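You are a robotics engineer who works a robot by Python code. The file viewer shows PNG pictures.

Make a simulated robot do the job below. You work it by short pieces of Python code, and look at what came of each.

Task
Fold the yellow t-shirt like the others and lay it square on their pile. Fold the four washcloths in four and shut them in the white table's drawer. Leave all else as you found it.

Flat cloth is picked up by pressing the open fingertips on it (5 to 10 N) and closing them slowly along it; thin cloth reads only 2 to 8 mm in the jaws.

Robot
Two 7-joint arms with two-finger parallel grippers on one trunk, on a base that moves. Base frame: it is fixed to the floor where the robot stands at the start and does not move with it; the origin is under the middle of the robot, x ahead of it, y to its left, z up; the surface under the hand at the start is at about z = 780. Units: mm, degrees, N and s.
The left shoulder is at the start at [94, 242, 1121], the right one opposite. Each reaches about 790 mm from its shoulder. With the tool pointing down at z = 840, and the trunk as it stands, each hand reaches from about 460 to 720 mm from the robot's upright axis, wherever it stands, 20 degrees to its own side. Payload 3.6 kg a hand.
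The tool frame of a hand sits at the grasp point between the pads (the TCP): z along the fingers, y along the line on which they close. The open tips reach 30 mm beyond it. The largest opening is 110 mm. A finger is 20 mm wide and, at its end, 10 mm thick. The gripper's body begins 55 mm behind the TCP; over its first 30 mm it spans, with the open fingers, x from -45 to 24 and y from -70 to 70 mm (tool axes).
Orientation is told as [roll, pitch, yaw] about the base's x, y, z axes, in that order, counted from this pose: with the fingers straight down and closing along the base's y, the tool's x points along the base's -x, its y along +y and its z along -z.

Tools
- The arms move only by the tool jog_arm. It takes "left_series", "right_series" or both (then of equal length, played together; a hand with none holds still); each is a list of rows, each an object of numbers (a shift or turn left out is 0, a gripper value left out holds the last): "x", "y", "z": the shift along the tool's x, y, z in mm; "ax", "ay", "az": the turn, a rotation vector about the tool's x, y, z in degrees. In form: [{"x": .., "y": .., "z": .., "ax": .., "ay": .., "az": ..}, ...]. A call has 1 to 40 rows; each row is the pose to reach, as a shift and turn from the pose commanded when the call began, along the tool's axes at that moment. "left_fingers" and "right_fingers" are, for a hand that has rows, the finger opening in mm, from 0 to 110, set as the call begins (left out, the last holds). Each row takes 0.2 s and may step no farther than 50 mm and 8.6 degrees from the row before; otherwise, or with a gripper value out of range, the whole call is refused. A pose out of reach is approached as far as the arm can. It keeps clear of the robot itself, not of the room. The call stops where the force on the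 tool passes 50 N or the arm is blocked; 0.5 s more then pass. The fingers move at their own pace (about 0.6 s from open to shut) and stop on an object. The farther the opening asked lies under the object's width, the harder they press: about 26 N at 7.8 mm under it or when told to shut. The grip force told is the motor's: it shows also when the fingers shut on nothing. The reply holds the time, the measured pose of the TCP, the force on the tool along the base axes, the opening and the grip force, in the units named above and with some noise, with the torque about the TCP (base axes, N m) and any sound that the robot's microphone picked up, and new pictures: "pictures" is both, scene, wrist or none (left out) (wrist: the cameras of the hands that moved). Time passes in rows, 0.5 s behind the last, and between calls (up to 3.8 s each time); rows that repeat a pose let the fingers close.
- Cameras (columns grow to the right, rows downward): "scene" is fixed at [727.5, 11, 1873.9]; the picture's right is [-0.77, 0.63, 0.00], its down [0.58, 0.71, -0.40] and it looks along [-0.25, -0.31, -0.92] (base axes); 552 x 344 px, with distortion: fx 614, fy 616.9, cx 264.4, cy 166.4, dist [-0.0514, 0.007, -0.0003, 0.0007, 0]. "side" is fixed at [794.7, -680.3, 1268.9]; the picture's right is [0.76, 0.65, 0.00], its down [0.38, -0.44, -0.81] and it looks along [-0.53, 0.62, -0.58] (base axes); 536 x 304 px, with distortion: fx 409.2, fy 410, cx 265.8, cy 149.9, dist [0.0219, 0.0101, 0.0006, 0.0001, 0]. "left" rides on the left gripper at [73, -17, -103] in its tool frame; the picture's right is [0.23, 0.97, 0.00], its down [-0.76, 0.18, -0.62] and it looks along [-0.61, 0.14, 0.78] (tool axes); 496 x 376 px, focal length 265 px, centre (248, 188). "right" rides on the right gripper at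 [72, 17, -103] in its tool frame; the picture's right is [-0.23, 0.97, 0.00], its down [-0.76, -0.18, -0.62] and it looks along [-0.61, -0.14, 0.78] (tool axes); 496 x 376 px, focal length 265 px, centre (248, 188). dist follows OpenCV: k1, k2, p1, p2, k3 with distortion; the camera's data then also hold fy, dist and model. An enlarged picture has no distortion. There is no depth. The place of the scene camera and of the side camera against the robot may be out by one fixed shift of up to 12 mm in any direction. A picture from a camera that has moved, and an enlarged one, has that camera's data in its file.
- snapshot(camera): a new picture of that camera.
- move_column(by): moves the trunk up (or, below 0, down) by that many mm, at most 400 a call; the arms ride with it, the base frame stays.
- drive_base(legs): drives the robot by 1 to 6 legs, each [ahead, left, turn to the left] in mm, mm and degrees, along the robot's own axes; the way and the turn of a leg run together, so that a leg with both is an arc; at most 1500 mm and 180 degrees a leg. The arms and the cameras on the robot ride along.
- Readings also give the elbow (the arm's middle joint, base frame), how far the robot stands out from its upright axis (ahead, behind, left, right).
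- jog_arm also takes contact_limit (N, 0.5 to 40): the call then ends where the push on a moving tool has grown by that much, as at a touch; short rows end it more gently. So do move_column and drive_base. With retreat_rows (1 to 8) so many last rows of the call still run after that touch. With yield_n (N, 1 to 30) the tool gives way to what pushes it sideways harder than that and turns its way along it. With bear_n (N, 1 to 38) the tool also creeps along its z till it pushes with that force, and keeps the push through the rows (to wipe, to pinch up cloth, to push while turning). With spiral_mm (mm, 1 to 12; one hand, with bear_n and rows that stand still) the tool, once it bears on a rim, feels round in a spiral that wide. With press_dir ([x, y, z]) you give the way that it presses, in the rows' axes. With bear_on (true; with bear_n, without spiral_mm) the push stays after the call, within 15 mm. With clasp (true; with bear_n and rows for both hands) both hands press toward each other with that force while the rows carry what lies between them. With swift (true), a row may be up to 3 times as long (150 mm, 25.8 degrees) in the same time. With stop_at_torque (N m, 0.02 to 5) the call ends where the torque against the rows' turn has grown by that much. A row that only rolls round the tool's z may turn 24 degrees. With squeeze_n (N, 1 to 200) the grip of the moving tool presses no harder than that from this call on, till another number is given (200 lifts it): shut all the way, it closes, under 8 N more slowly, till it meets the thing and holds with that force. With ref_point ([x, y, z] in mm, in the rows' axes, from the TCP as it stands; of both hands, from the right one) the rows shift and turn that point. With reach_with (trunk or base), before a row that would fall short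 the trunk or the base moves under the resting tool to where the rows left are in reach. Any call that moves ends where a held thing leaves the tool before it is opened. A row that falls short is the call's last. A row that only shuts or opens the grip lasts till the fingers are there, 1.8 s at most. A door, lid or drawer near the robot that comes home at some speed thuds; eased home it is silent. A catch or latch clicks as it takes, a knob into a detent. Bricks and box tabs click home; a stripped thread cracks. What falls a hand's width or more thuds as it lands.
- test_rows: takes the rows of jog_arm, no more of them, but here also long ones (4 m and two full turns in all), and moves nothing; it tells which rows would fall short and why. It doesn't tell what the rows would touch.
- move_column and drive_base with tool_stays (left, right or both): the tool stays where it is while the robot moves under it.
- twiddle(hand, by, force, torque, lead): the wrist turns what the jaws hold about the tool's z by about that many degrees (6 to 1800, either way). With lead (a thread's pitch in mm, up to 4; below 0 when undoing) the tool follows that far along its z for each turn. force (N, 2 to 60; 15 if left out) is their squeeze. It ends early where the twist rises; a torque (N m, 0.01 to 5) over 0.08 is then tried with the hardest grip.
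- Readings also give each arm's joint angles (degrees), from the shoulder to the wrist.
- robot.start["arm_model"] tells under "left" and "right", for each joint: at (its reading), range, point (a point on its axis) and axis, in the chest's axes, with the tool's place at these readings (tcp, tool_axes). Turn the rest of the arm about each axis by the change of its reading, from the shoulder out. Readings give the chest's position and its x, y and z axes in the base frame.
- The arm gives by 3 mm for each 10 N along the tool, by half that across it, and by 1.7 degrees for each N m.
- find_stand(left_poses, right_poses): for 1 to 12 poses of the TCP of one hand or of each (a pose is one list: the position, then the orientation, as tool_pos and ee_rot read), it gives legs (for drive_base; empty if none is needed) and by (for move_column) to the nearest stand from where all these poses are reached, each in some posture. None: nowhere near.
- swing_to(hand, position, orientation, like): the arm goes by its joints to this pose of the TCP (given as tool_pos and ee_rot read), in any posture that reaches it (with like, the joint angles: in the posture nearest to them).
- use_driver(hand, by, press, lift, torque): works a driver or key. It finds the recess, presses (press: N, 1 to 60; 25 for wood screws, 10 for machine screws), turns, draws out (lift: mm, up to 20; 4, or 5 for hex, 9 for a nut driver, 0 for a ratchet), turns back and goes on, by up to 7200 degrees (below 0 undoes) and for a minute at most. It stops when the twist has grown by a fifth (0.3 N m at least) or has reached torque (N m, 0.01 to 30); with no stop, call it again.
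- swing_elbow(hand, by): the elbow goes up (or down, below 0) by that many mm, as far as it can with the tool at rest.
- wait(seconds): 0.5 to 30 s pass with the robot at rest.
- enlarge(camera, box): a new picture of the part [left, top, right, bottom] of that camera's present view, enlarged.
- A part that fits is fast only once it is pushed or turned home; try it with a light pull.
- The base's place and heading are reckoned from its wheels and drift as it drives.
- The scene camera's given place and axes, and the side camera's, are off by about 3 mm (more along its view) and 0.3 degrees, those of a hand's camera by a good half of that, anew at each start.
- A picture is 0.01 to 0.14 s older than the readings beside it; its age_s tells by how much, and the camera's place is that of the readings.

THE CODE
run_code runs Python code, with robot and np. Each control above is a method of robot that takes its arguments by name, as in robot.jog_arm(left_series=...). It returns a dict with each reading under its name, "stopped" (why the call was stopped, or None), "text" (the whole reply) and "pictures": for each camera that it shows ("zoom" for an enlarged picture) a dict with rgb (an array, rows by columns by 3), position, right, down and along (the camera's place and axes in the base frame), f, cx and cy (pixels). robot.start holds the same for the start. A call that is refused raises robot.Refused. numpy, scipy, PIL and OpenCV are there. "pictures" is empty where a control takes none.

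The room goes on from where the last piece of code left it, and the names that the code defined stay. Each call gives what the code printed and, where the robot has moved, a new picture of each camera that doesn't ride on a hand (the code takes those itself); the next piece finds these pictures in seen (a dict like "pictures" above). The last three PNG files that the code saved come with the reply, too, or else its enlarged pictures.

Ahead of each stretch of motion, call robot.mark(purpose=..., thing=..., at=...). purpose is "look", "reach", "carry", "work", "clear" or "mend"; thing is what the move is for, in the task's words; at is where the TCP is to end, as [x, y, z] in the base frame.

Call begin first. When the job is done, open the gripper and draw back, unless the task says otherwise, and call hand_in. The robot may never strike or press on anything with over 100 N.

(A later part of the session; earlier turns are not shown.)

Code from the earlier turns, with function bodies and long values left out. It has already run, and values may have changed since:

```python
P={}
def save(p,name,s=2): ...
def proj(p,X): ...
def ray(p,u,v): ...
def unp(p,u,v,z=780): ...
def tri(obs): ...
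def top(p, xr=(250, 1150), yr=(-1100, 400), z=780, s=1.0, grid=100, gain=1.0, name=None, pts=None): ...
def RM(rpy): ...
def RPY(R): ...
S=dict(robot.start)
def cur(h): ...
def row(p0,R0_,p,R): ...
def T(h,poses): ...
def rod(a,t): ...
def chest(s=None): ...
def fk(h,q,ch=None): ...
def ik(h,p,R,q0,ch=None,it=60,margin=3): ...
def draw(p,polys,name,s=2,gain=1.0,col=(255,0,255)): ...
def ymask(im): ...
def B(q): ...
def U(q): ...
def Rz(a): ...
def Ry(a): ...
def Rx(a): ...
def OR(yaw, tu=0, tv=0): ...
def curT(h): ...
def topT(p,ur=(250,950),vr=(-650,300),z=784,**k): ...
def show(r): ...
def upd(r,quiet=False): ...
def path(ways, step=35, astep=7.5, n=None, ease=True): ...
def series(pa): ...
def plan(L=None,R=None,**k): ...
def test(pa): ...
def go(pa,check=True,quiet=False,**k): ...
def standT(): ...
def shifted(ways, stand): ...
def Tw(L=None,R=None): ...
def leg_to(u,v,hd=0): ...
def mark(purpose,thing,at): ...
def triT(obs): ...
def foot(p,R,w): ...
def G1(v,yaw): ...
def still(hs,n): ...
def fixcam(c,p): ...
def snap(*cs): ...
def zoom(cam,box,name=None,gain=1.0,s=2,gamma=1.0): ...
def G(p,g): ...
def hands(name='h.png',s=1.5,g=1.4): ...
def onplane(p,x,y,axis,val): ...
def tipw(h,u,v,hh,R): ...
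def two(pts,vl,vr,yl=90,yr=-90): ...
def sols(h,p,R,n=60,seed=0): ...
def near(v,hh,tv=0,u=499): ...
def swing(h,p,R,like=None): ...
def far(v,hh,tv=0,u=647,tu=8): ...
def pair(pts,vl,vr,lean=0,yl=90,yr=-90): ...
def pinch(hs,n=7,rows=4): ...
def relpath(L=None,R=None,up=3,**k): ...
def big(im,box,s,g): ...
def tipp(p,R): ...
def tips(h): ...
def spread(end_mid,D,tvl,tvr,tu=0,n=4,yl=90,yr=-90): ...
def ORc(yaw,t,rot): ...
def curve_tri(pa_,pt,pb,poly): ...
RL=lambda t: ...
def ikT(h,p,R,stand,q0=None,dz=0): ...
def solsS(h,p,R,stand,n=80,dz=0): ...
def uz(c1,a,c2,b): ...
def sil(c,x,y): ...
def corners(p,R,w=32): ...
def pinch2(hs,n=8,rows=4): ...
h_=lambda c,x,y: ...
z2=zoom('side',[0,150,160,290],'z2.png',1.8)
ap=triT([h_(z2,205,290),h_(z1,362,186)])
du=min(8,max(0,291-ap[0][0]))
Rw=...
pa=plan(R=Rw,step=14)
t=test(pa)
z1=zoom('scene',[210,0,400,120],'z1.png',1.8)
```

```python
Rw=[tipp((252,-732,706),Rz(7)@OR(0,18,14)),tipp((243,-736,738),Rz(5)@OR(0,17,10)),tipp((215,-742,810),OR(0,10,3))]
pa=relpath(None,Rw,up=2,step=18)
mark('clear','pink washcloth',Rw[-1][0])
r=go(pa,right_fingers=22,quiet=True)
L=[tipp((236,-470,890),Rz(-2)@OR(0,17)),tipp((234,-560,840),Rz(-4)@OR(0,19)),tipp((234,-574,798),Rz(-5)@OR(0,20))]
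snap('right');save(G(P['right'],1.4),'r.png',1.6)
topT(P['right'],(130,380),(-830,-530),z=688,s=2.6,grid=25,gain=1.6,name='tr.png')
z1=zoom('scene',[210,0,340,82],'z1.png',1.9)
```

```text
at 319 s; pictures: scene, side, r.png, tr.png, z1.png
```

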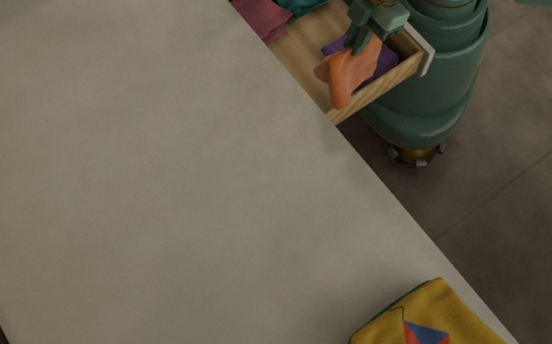

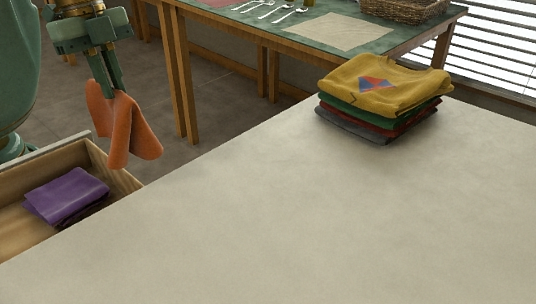

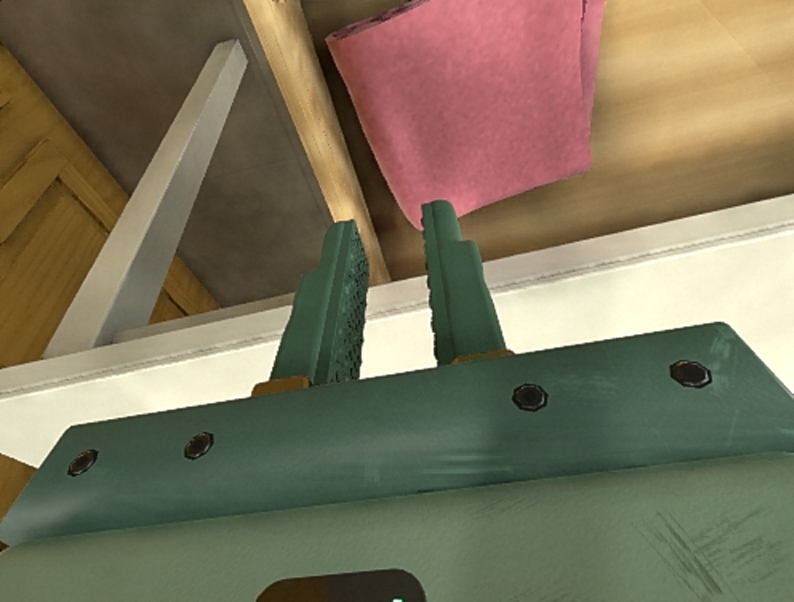

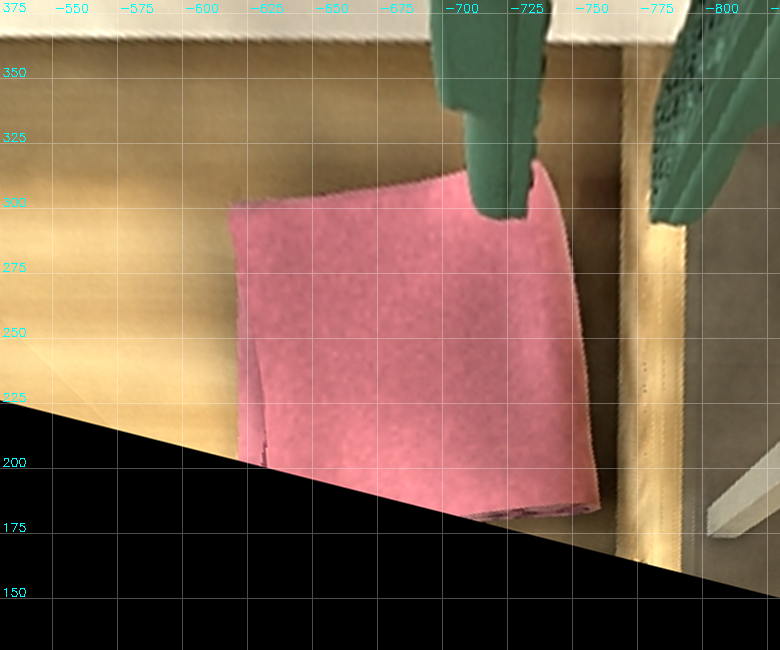

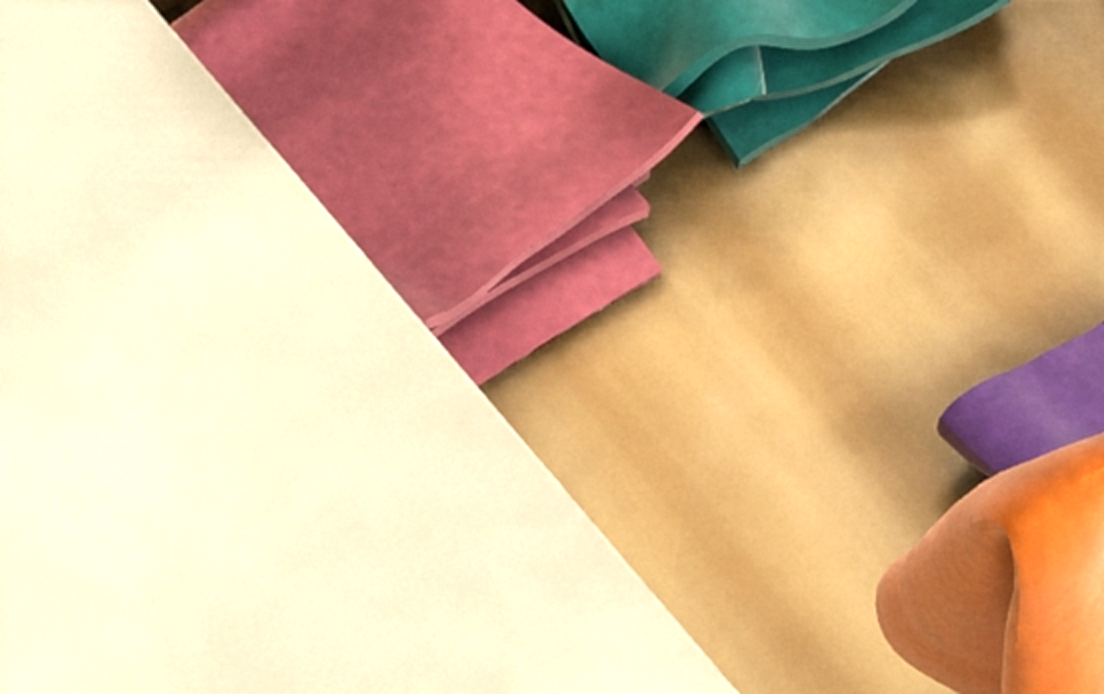

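```python
L=[tipp((235,-460,905),Rz(-2)@OR(0,17)),tipp((234,-546,850),Rz(-4)@OR(0,18)),tipp((237,-560,803),Rz(-5)@OR(0,18))]
pa=plan(L=L,step=24);t=test(pa);print(len(pa['left']),t)
mark('carry','orange washcloth',L[-1][0])
r=go(pa)
snap('left','right');hands('h0.png',g=1.2)
z2=zoom('side',[0,150,160,290],'z2.png',1.8);z1=zoom('scene',[210,0,400,120],'z1.png',1.8)
```

```text
12 every row is in reach
t 321.8 stopped: None
  left uvz [ 227.6 -559.9  832.7] rpy [-0.6, -18.0, -8.3] F [0.0, 0.0, 0.2] w 10.1 g 16.1 q [114, -2, -122, 100, -123, 68, -96]
  right uvz [ 209.7 -743.8  839.7] rpy [3.0, -10.1, -4.1] F [0.1, 0.2, 0.0] w 21.6 g 0.0 q [62, 54, -63, 124, 95, -109, 98]
   left joints allow a turn about the tool's z of : [80.0, -300.0]
at 323 s; pictures: scene, side, h0.png, z2.png, z1.png
```

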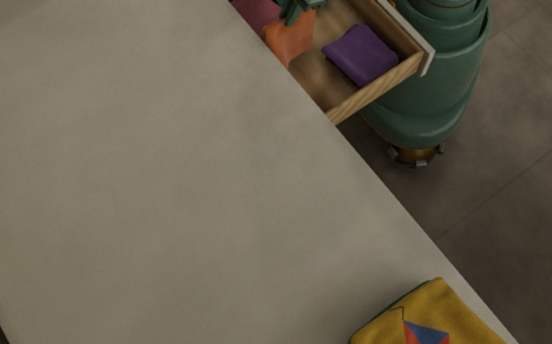

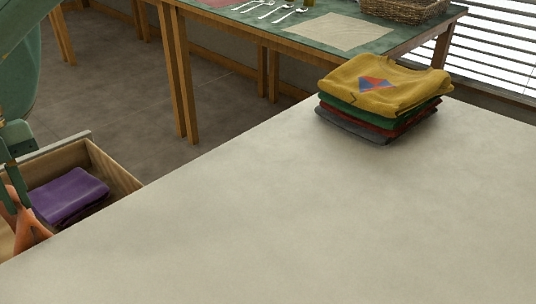

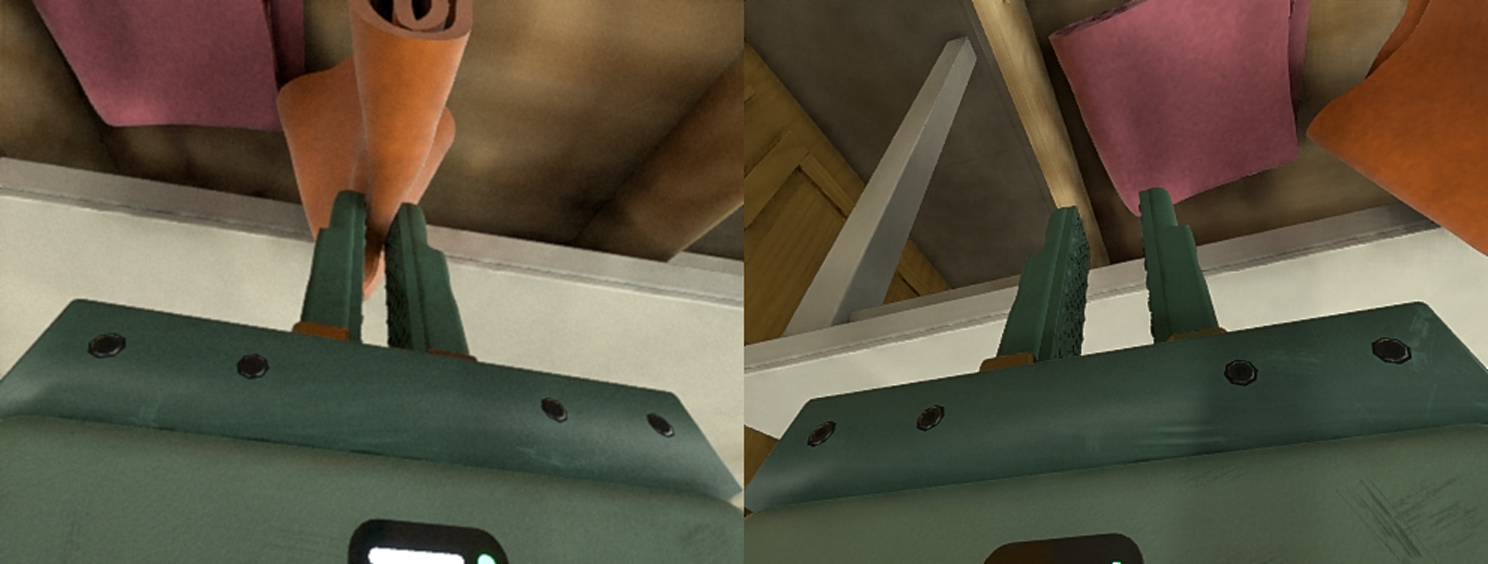

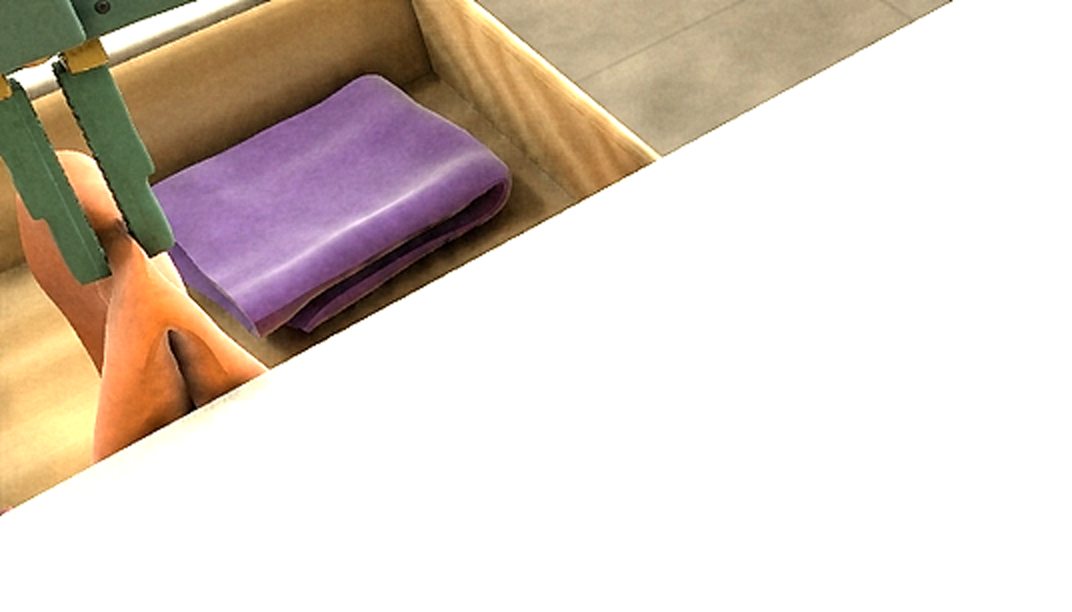

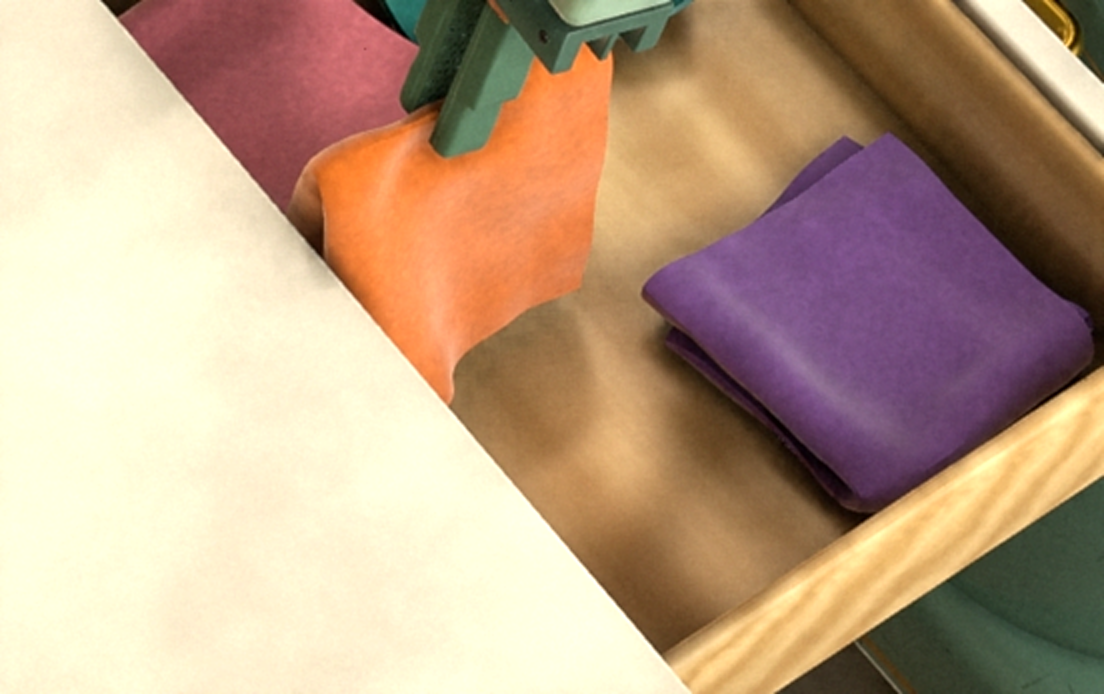

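```python
print('apex',triT([h_(z2,172,325),h_(z1,318,172)]))
L=[tipp((237,-558,778),Rz(-5)@OR(0,18,0)),tipp((238,-514,764),Rz(-5)@OR(0,18,-5)),tipp((241,-471,733),Rz(-6)@OR(0,18,-10)),tipp((250,-435,701),Rz(-6)@OR(0,17,-14)),tipp((254,-411,687),Rz(-5)@OR(0,16,-15))]
pa=plan(L=L,step=14);t=test(pa);print(len(pa['left']),t)
print(corners(*L[-1],w=10).round()[[0,2,4,6]])
mark('work','orange washcloth',L[-1][0])
r=go(pa)
snap('left','right');hands('h0.png',g=1.2)
z2=zoom('side',[0,150,160,290],'z2.png',1.8);z1=zoom('scene',[210,0,400,120],'z1.png',1.8)
```

```text
apex (array([ 290.3, -568.1,  814.4]), array([1.7, 1.7]))
16 every row is in reach
[[ 270. -456.  796.]
 [ 282. -321.  760.]
 [ 203. -455.  778.]
 [ 215. -320.  741.]]
t 326.2 stopped: None
  left uvz [ 246.5 -402.   715.7] rpy [-15.3, -15.8, -4.5] F [0.4, -0.6, 0.3] w 10.4 g 16.8 q [96, 31, -128, 103, -140, 41, -97]
  right uvz [ 209.8 -743.9  840. ] rpy [3.0, -10.2, -4.1] F [0.1, 0.1, 0.0] w 21.6 g 0.0 q [62, 54, -63, 124, 95, -109, 98]
   left joints allow a turn about the tool's z of : [100.0, -320.0]
at 326 s; pictures: scene, side, h0.png, z2.png, z1.png
```

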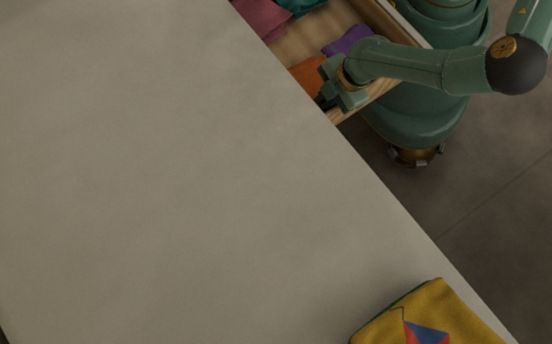

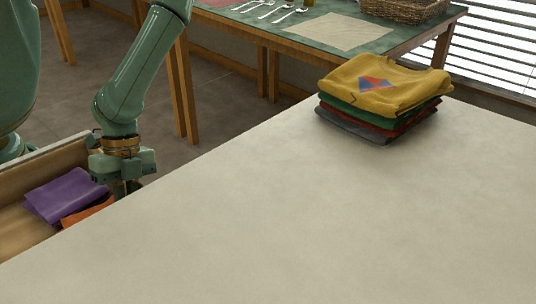

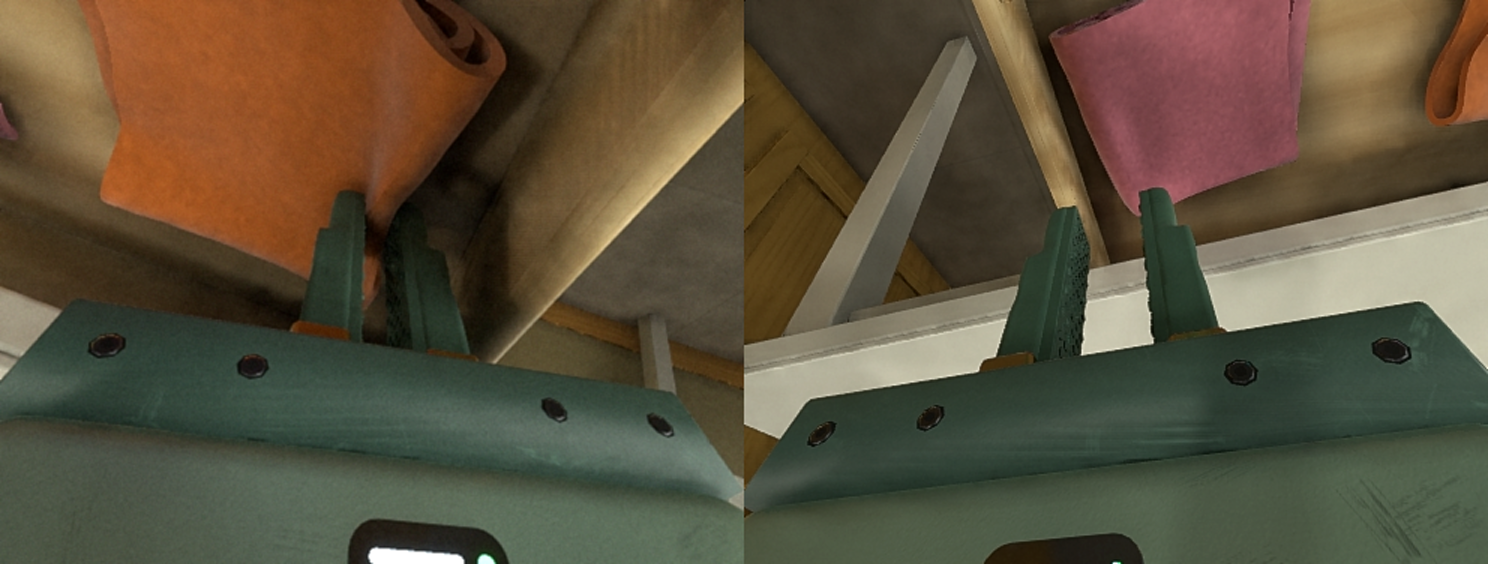

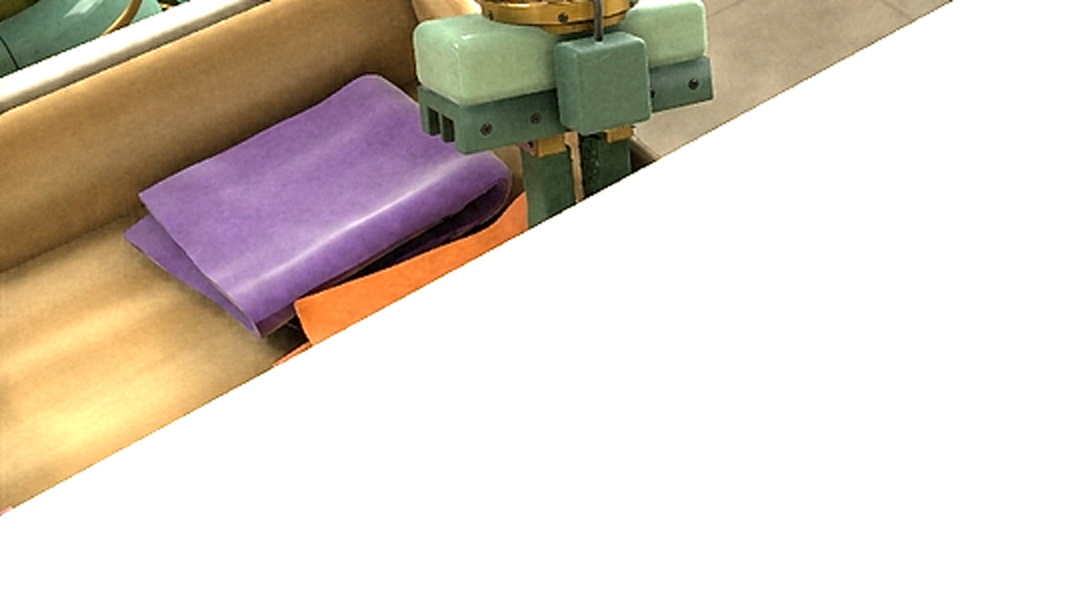

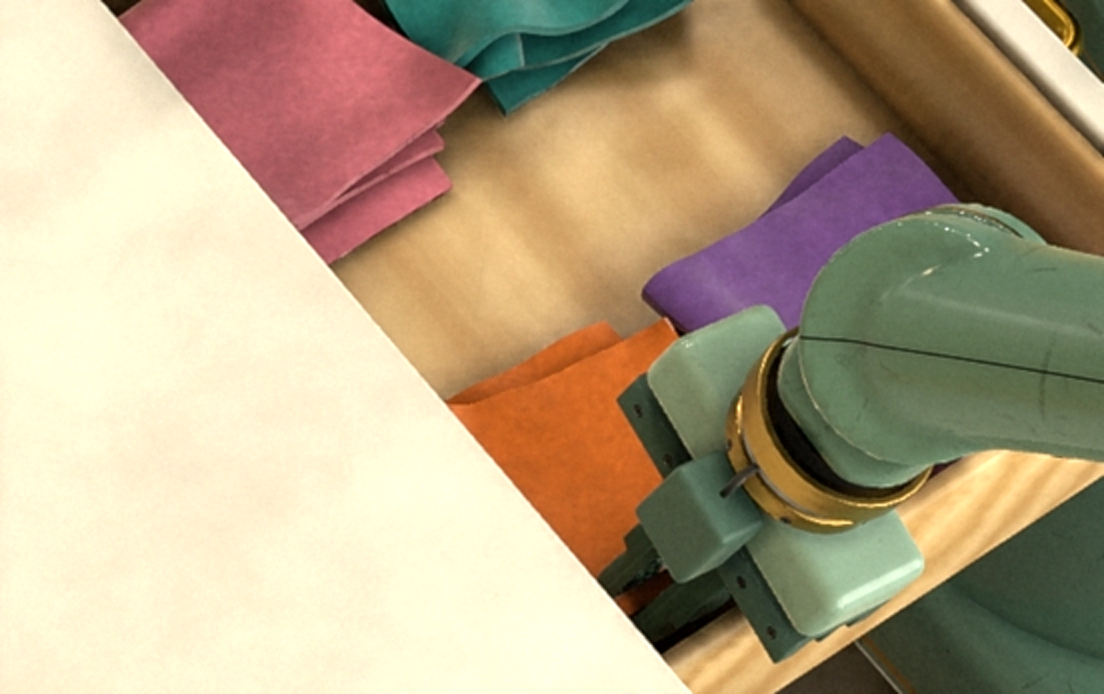

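```python
L=[tipp((251,-411,706),Rz(-5)@OR(0,16,-13)),tipp((243,-411,740),Rz(-4)@OR(0,15,-9)),tipp((225,-405,840),OR(0,8,-2))]
pa=relpath(L,None,up=3,step=20)
mark('clear','orange washcloth',L[-1][0])
r=go(pa,left_fingers=21,quiet=True)
snap('left','right');hands('h0.png',g=1.3)
topT(P['left'],(130,380),(-680,-330),z=690,s=2.6,grid=25,gain=1.6,name='tl.png')
z1=zoom('scene',[210,0,430,140],'z1.png',1.8)
```

```text
at 329 s; pictures: scene, side, h0.png, tl.png, z1.png
```

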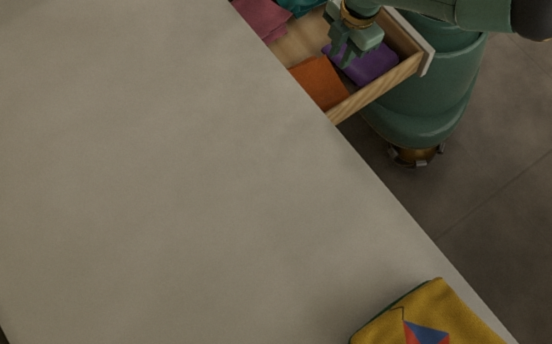

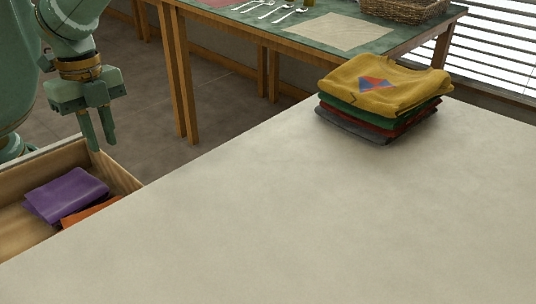

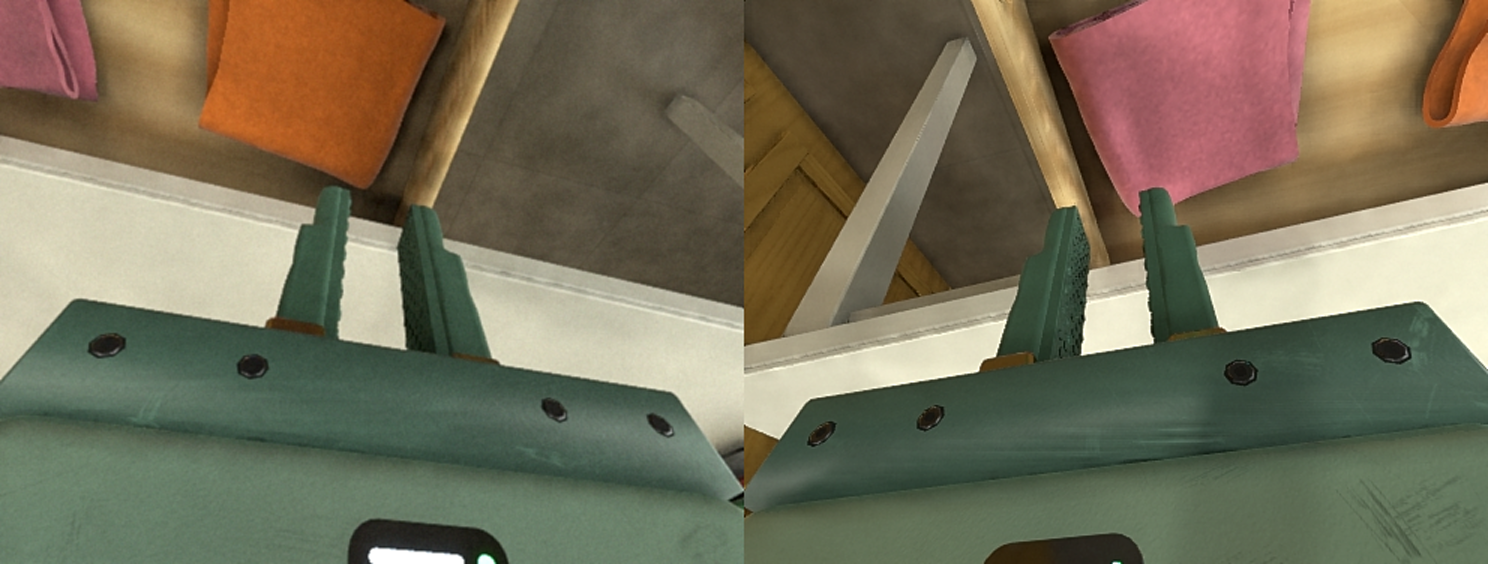

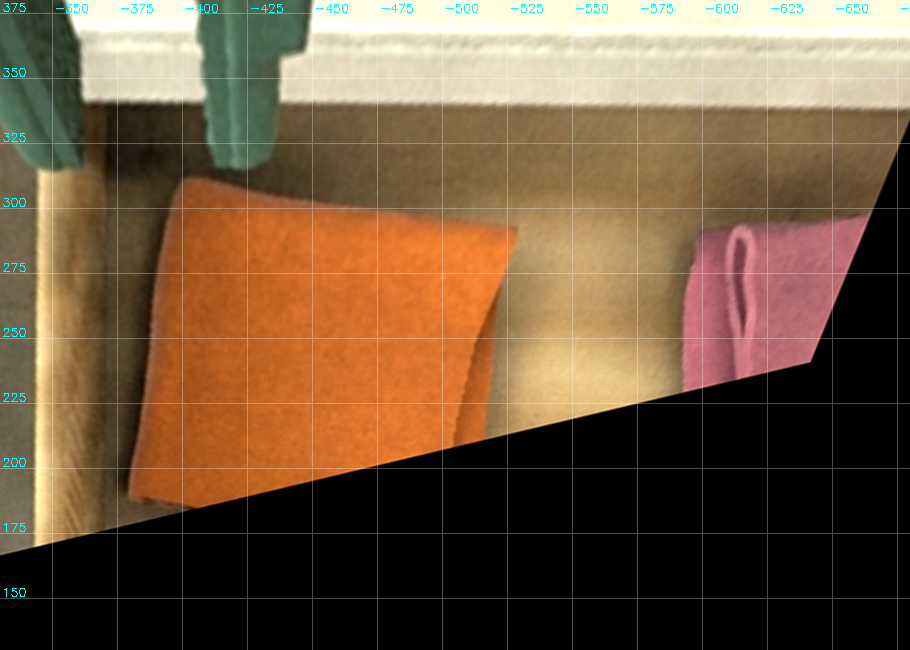

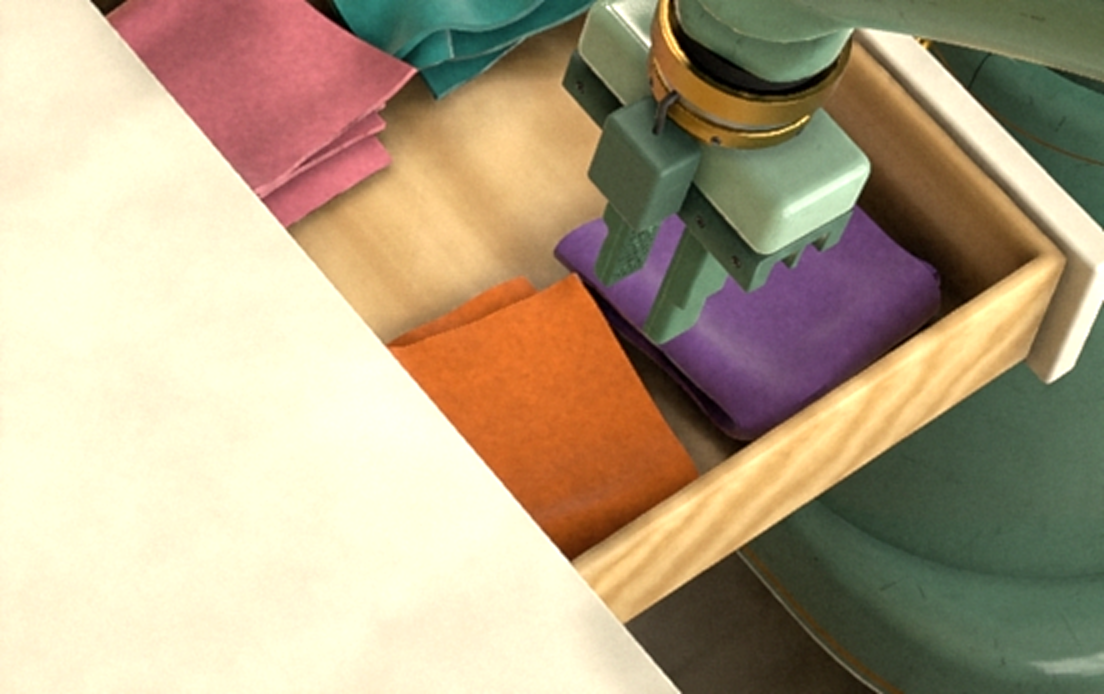

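```python
zr=zoom('right',[400,0,496,100],'zr.png',1.6);zl=zoom('left',[0,0,110,83],'zl.png',1.8)
# closing: closed fingers straddle nothing, push the bar's middle; test from a stand further back
for st in [(-380,-420,0),(-380,-470,0),(-350,-400,0),(-400,-513,0)]:
  for name,poses in (('yaw90',[((-60,-570,790),OR(60,15)),((-50,-570,702),OR(90,20)),((100,-570,702),OR(90,40)),((283,-570,702),OR(90,60))]),
                     ('yaw0',[((-75,-570,790),OR(0,10)),((-70,-570,690),OR(0,10)),((100,-570,690),OR(0,20)),((275,-570,690),OR(0,30))])):
    q=S['right_joint angles'];o=[]
    for p,R in poses:
        pp,_=tipp(p,R);q,e=ikT('right',pp,R,st,q);o.append((round(e),q.round().astype(int).tolist()))
    print(st,name,[a[0] for a in o],o[1][1],o[3][1])
```

```text
(-380, -420, 0) yaw90 [22, 0, 0, 0] [52, 43, -93, 135, 54, -111, 39] [64, 27, -92, 79, 5, -62, 26]
(-380, -420, 0) yaw0 [21, 0, 0, 0] [48, 43, -86, 132, 64, -111, 123] [65, 22, -75, 71, 52, -71, 76]
(-380, -470, 0) yaw90 [1, 0, 0, 0] [53, 32, -94, 130, 59, -119, 46] [67, 19, -97, 75, 9, -67, 30]
(-380, -470, 0) yaw0 [1, 0, 0, 0] [48, 32, -87, 128, 68, -119, 130] [66, 15, -76, 67, 51, -73, 79]
(-350, -400, 0) yaw90 [47, 0, 0, 0] [52, 47, -99, 140, 49, -110, 42] [65, 32, -97, 88, 5, -67, 31]
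(-350, -400, 0) yaw0 [45, 0, 0, 0] [48, 48, -92, 137, 59, -108, 125] [66, 29, -80, 82, 53, -72, 82]
(-400, -513, 0) yaw90 [0, 0, 0, 0] [55, 24, -93, 123, 63, -120, 47] [68, 10, -98, 64, 11, -64, 29]
(-400, -513, 0) yaw0 [0, 0, 0, 0] [51, 24, -87, 120, 71, -120, 132] [69, 5, -77, 53, 51, -69, 77]
at 329 s; pictures: zr.png, zl.png
```

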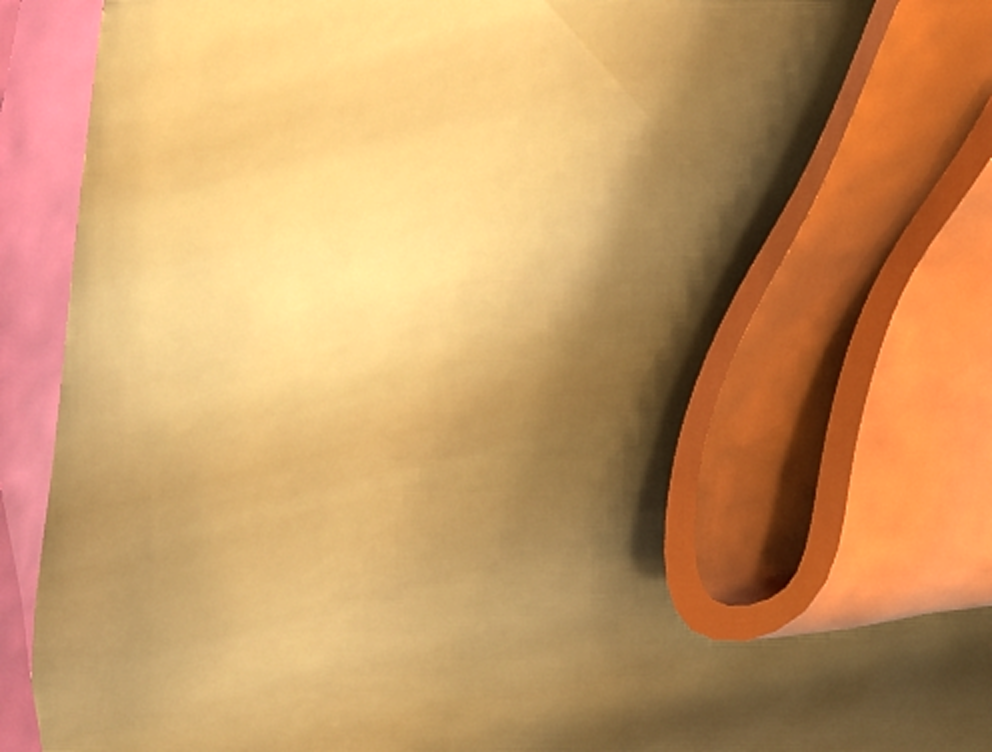

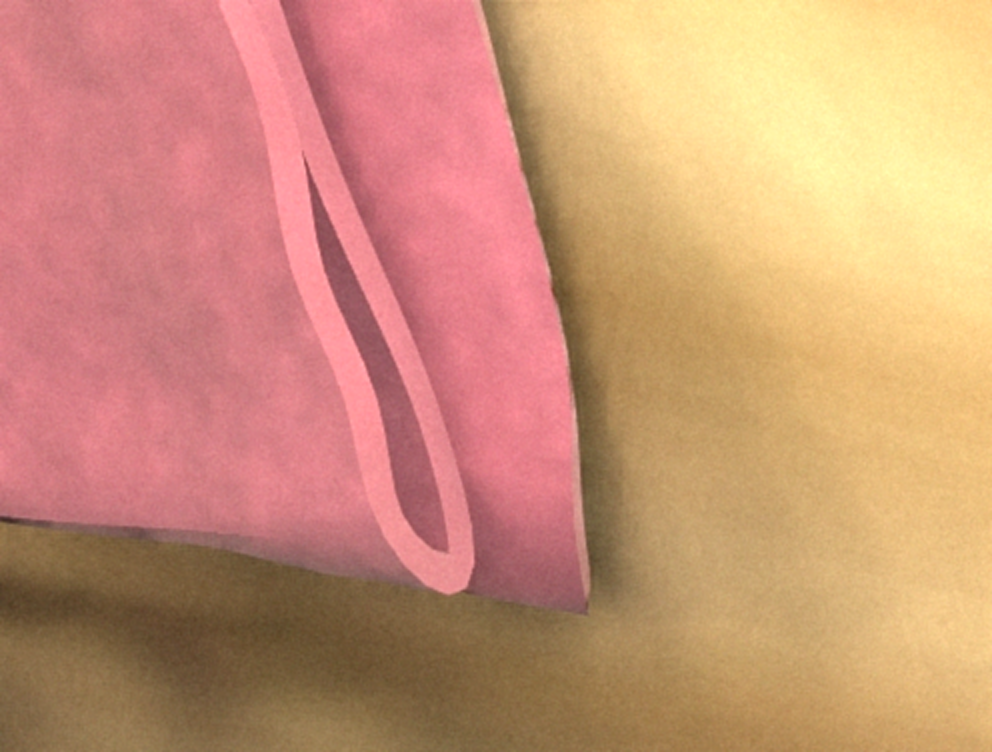

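```python
mark('reach','drawer handle',(55,-744,840))
r=upd(robot.drive_base(legs=[leg_to(-392,-513,0)]))
print(standT(),tips('left').round(),tips('right').round())
snap('left','right');hands('h0.png',g=1.3)
topT(P['right'],(-80,330),(-830,-480),z=690,s=2.0,grid=25,gain=1.5,name='tr.png')
z1=zoom('scene',[210,0,450,150],'z1.png',1.8)
```

```text
t 330.4 stopped: None
  left uvz [  69.4 -403.5  869.8] rpy [-2.2, -7.6, -3.5] F [0.0, 0.0, 0.4] w 21.2 g 0.0 q [121, 28, -126, 116, -112, 66, -111]
  right uvz [  57.4 -743.8  839.3] rpy [3.0, -10.1, -4.1] F [0.2, -0.2, -0.2] w 21.6 g 0.0 q [62, 54, -63, 124, 95, -109, 98]
(array([-392.07138988, -513.26176093,    0.        ]), np.float64(-0.25)) [  73. -405.  840.] [  63. -742.  810.]
at 330 s; pictures: scene, side, h0.png, tr.png, z1.png
```

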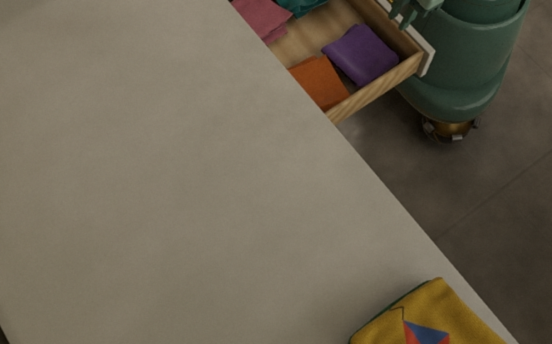

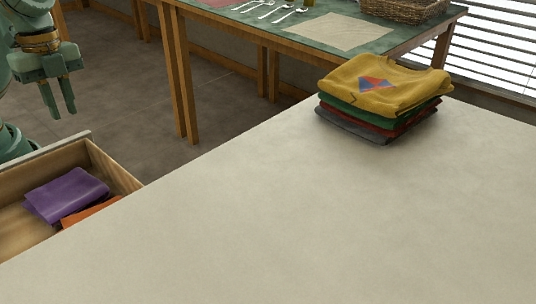

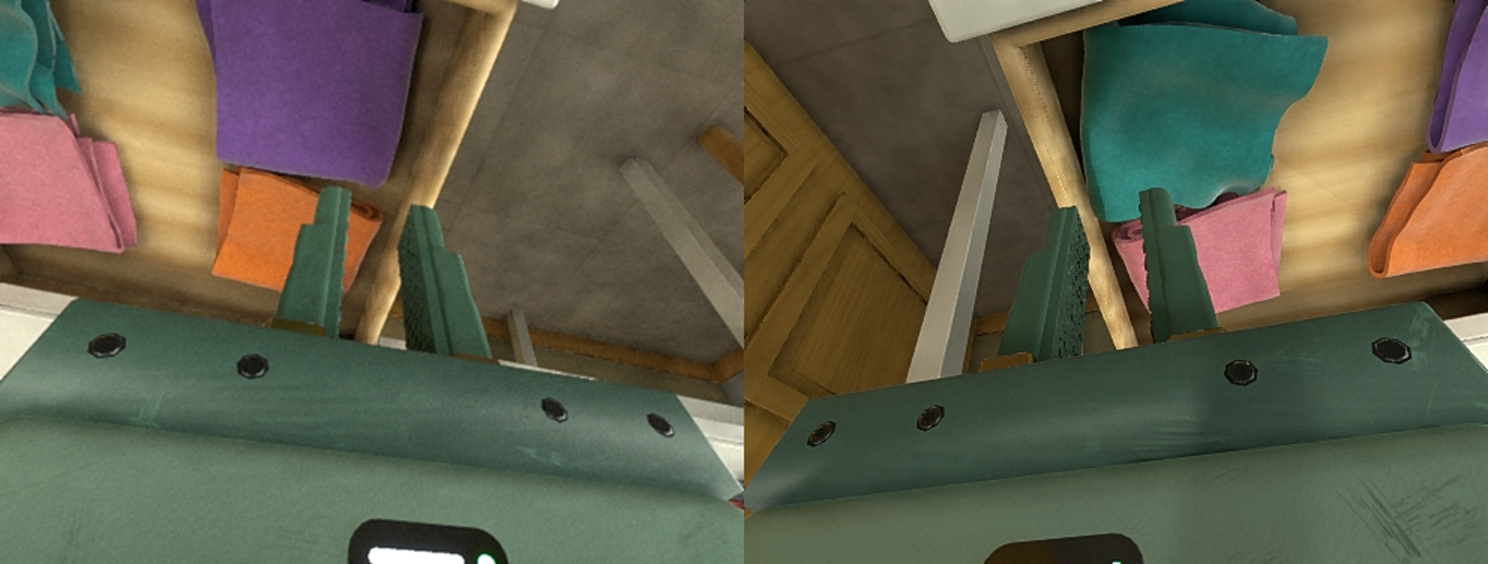

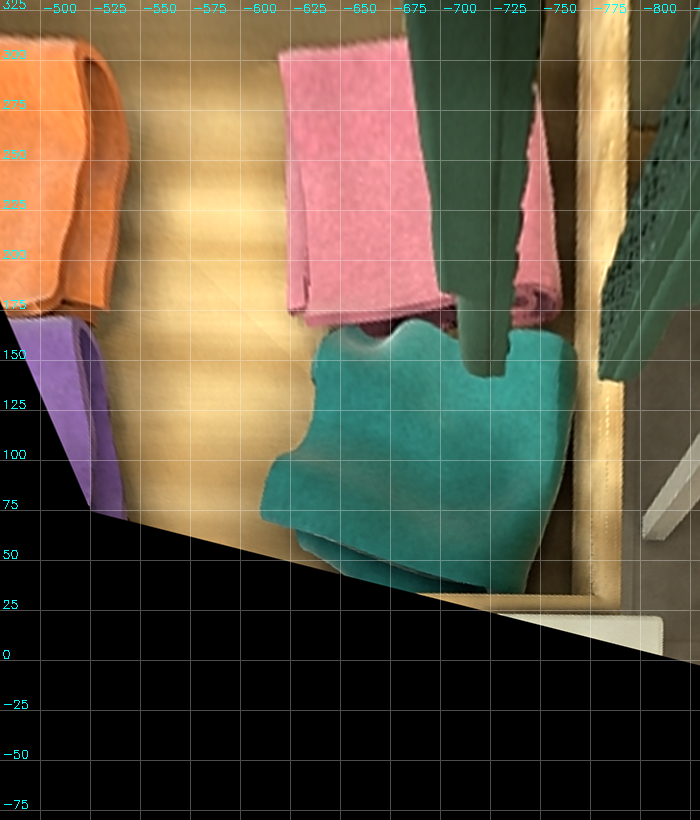

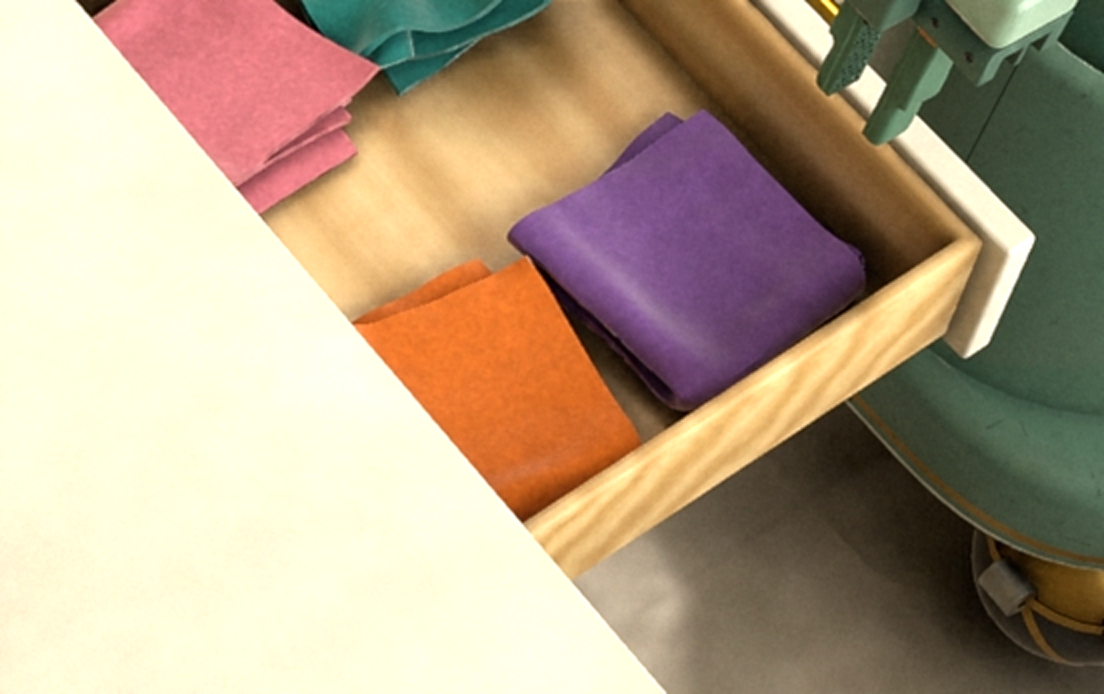

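```python
zr=zoom('right',[200,0,410,158],'zr.png',1.6);zl=zoom('left',[0,0,130,98],'zl.png',1.8);z1=zoom('scene',[265,0,345,50],'z1.png',2.2)
```

```text
at 330 s; pictures: zr.png, zl.png, z1.png
```

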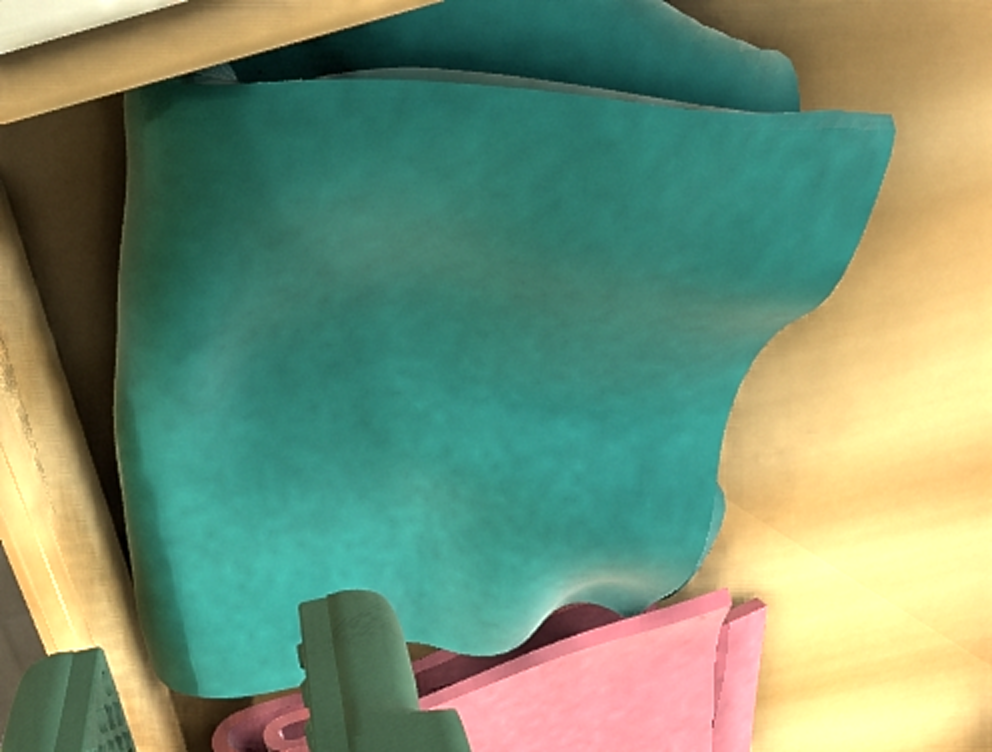

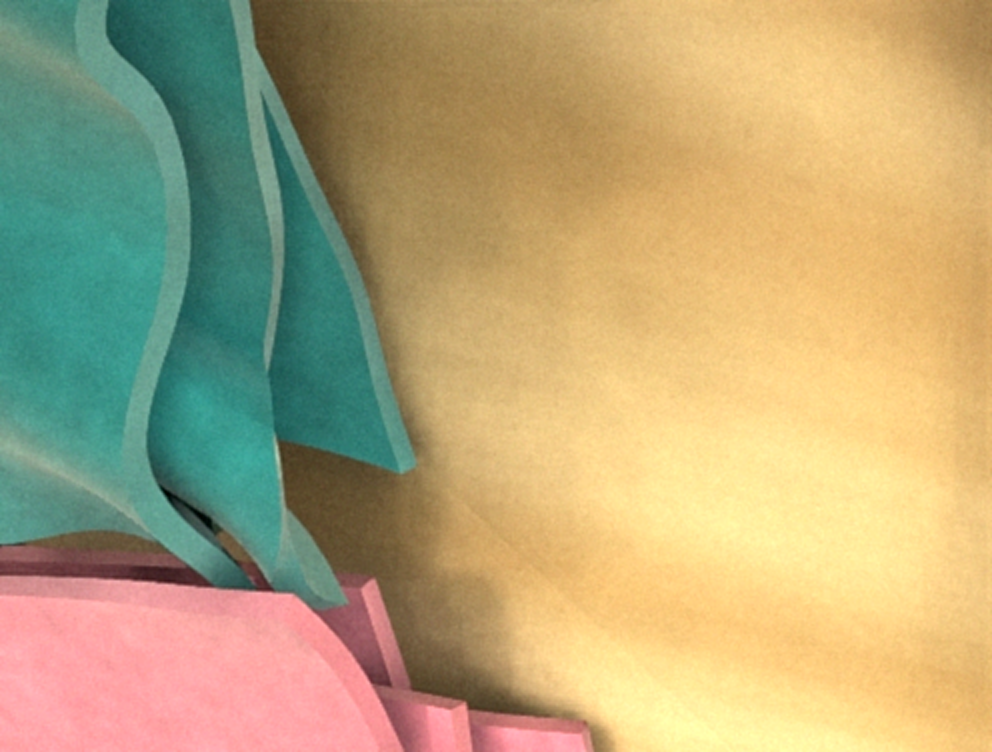

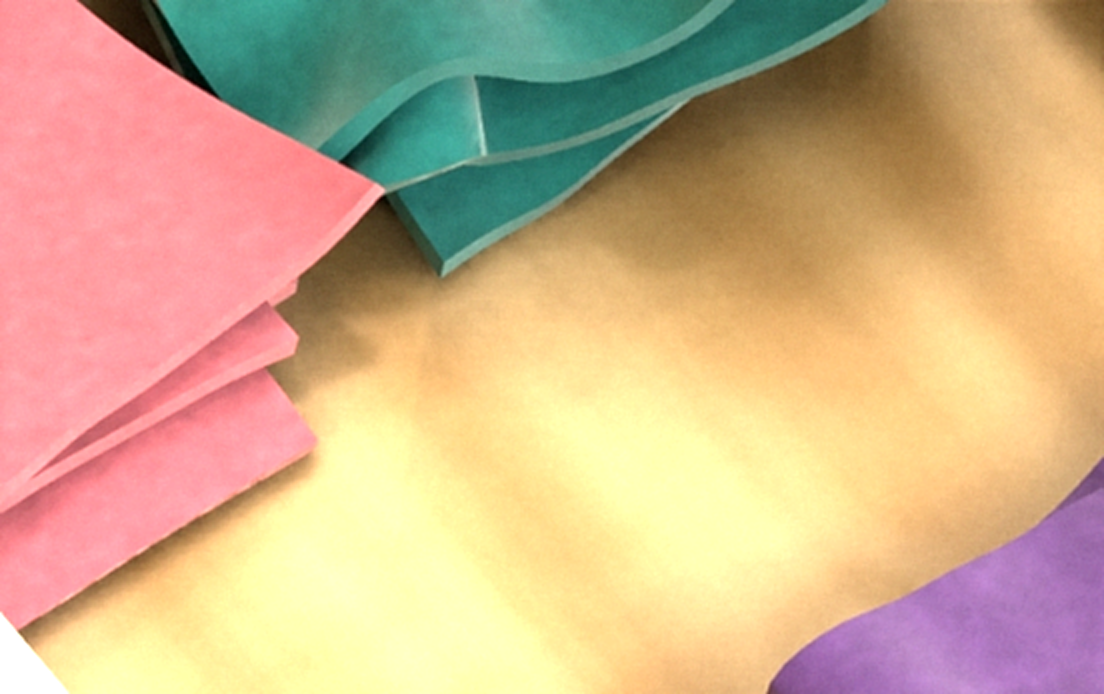

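```python
poly=[(x/2,y/2) for x,y in [(78,0),(78,35),(95,75),(150,125),(166,200),(158,310),(125,420),(130,490)]]
for pt in [(828,297),(770,345),(722,440)]: print(curve_tri(zr,(pt[0]/2,pt[1]/2),zl,poly))
poly2=[(x/2,y/2) for x,y in [(712,0),(660,40),(570,65),(470,60),(400,85),(322,150)]]
for pt in [(828,297),(770,345),(722,440)]: print(curve_tri(zr,(pt[0]/2,pt[1]/2),z1,poly2))
Rw=[tipp((-25,-670,805),OR(0,8)),tipp((-80,-592,765),OR(0,7)),tipp((-82,-572,715),OR(0,7)),tipp((-76,-570,690),OR(0,8))]
b=tips('left');Rl=curT('left')[1]
L=[tipp(b+np.array([10,95,50])*s,Rl) for s in (.45,.8,.93,1)]
pa=plan(L,Rw,step=32)
push=[tipp((-76+d,-570,690),OR(0,8+16*d/350)) for d in np.linspace(0,350,11)[1:]]
print(len(pa['right']),test(pa));print(test({'right':pa['right']+push}))
```

```text
(array([  96.9, -621.8,  697.4]), np.float64(0.0))
(array([ 107.7, -628.9,  690.2]), np.float64(0.1))
(array([ 126.1, -637.5,  690.8]), np.float64(0.1))
(array([  93.8, -627.9,  706.3]), np.float64(2.7))
(array([ 102.6, -632.7,  699. ]), np.float64(0.0))
(array([ 121.6, -640.3,  697.8]), np.float64(0.1))
11 every row is in reach
every row is in reach
at 330 s; pictures: scene, side
```

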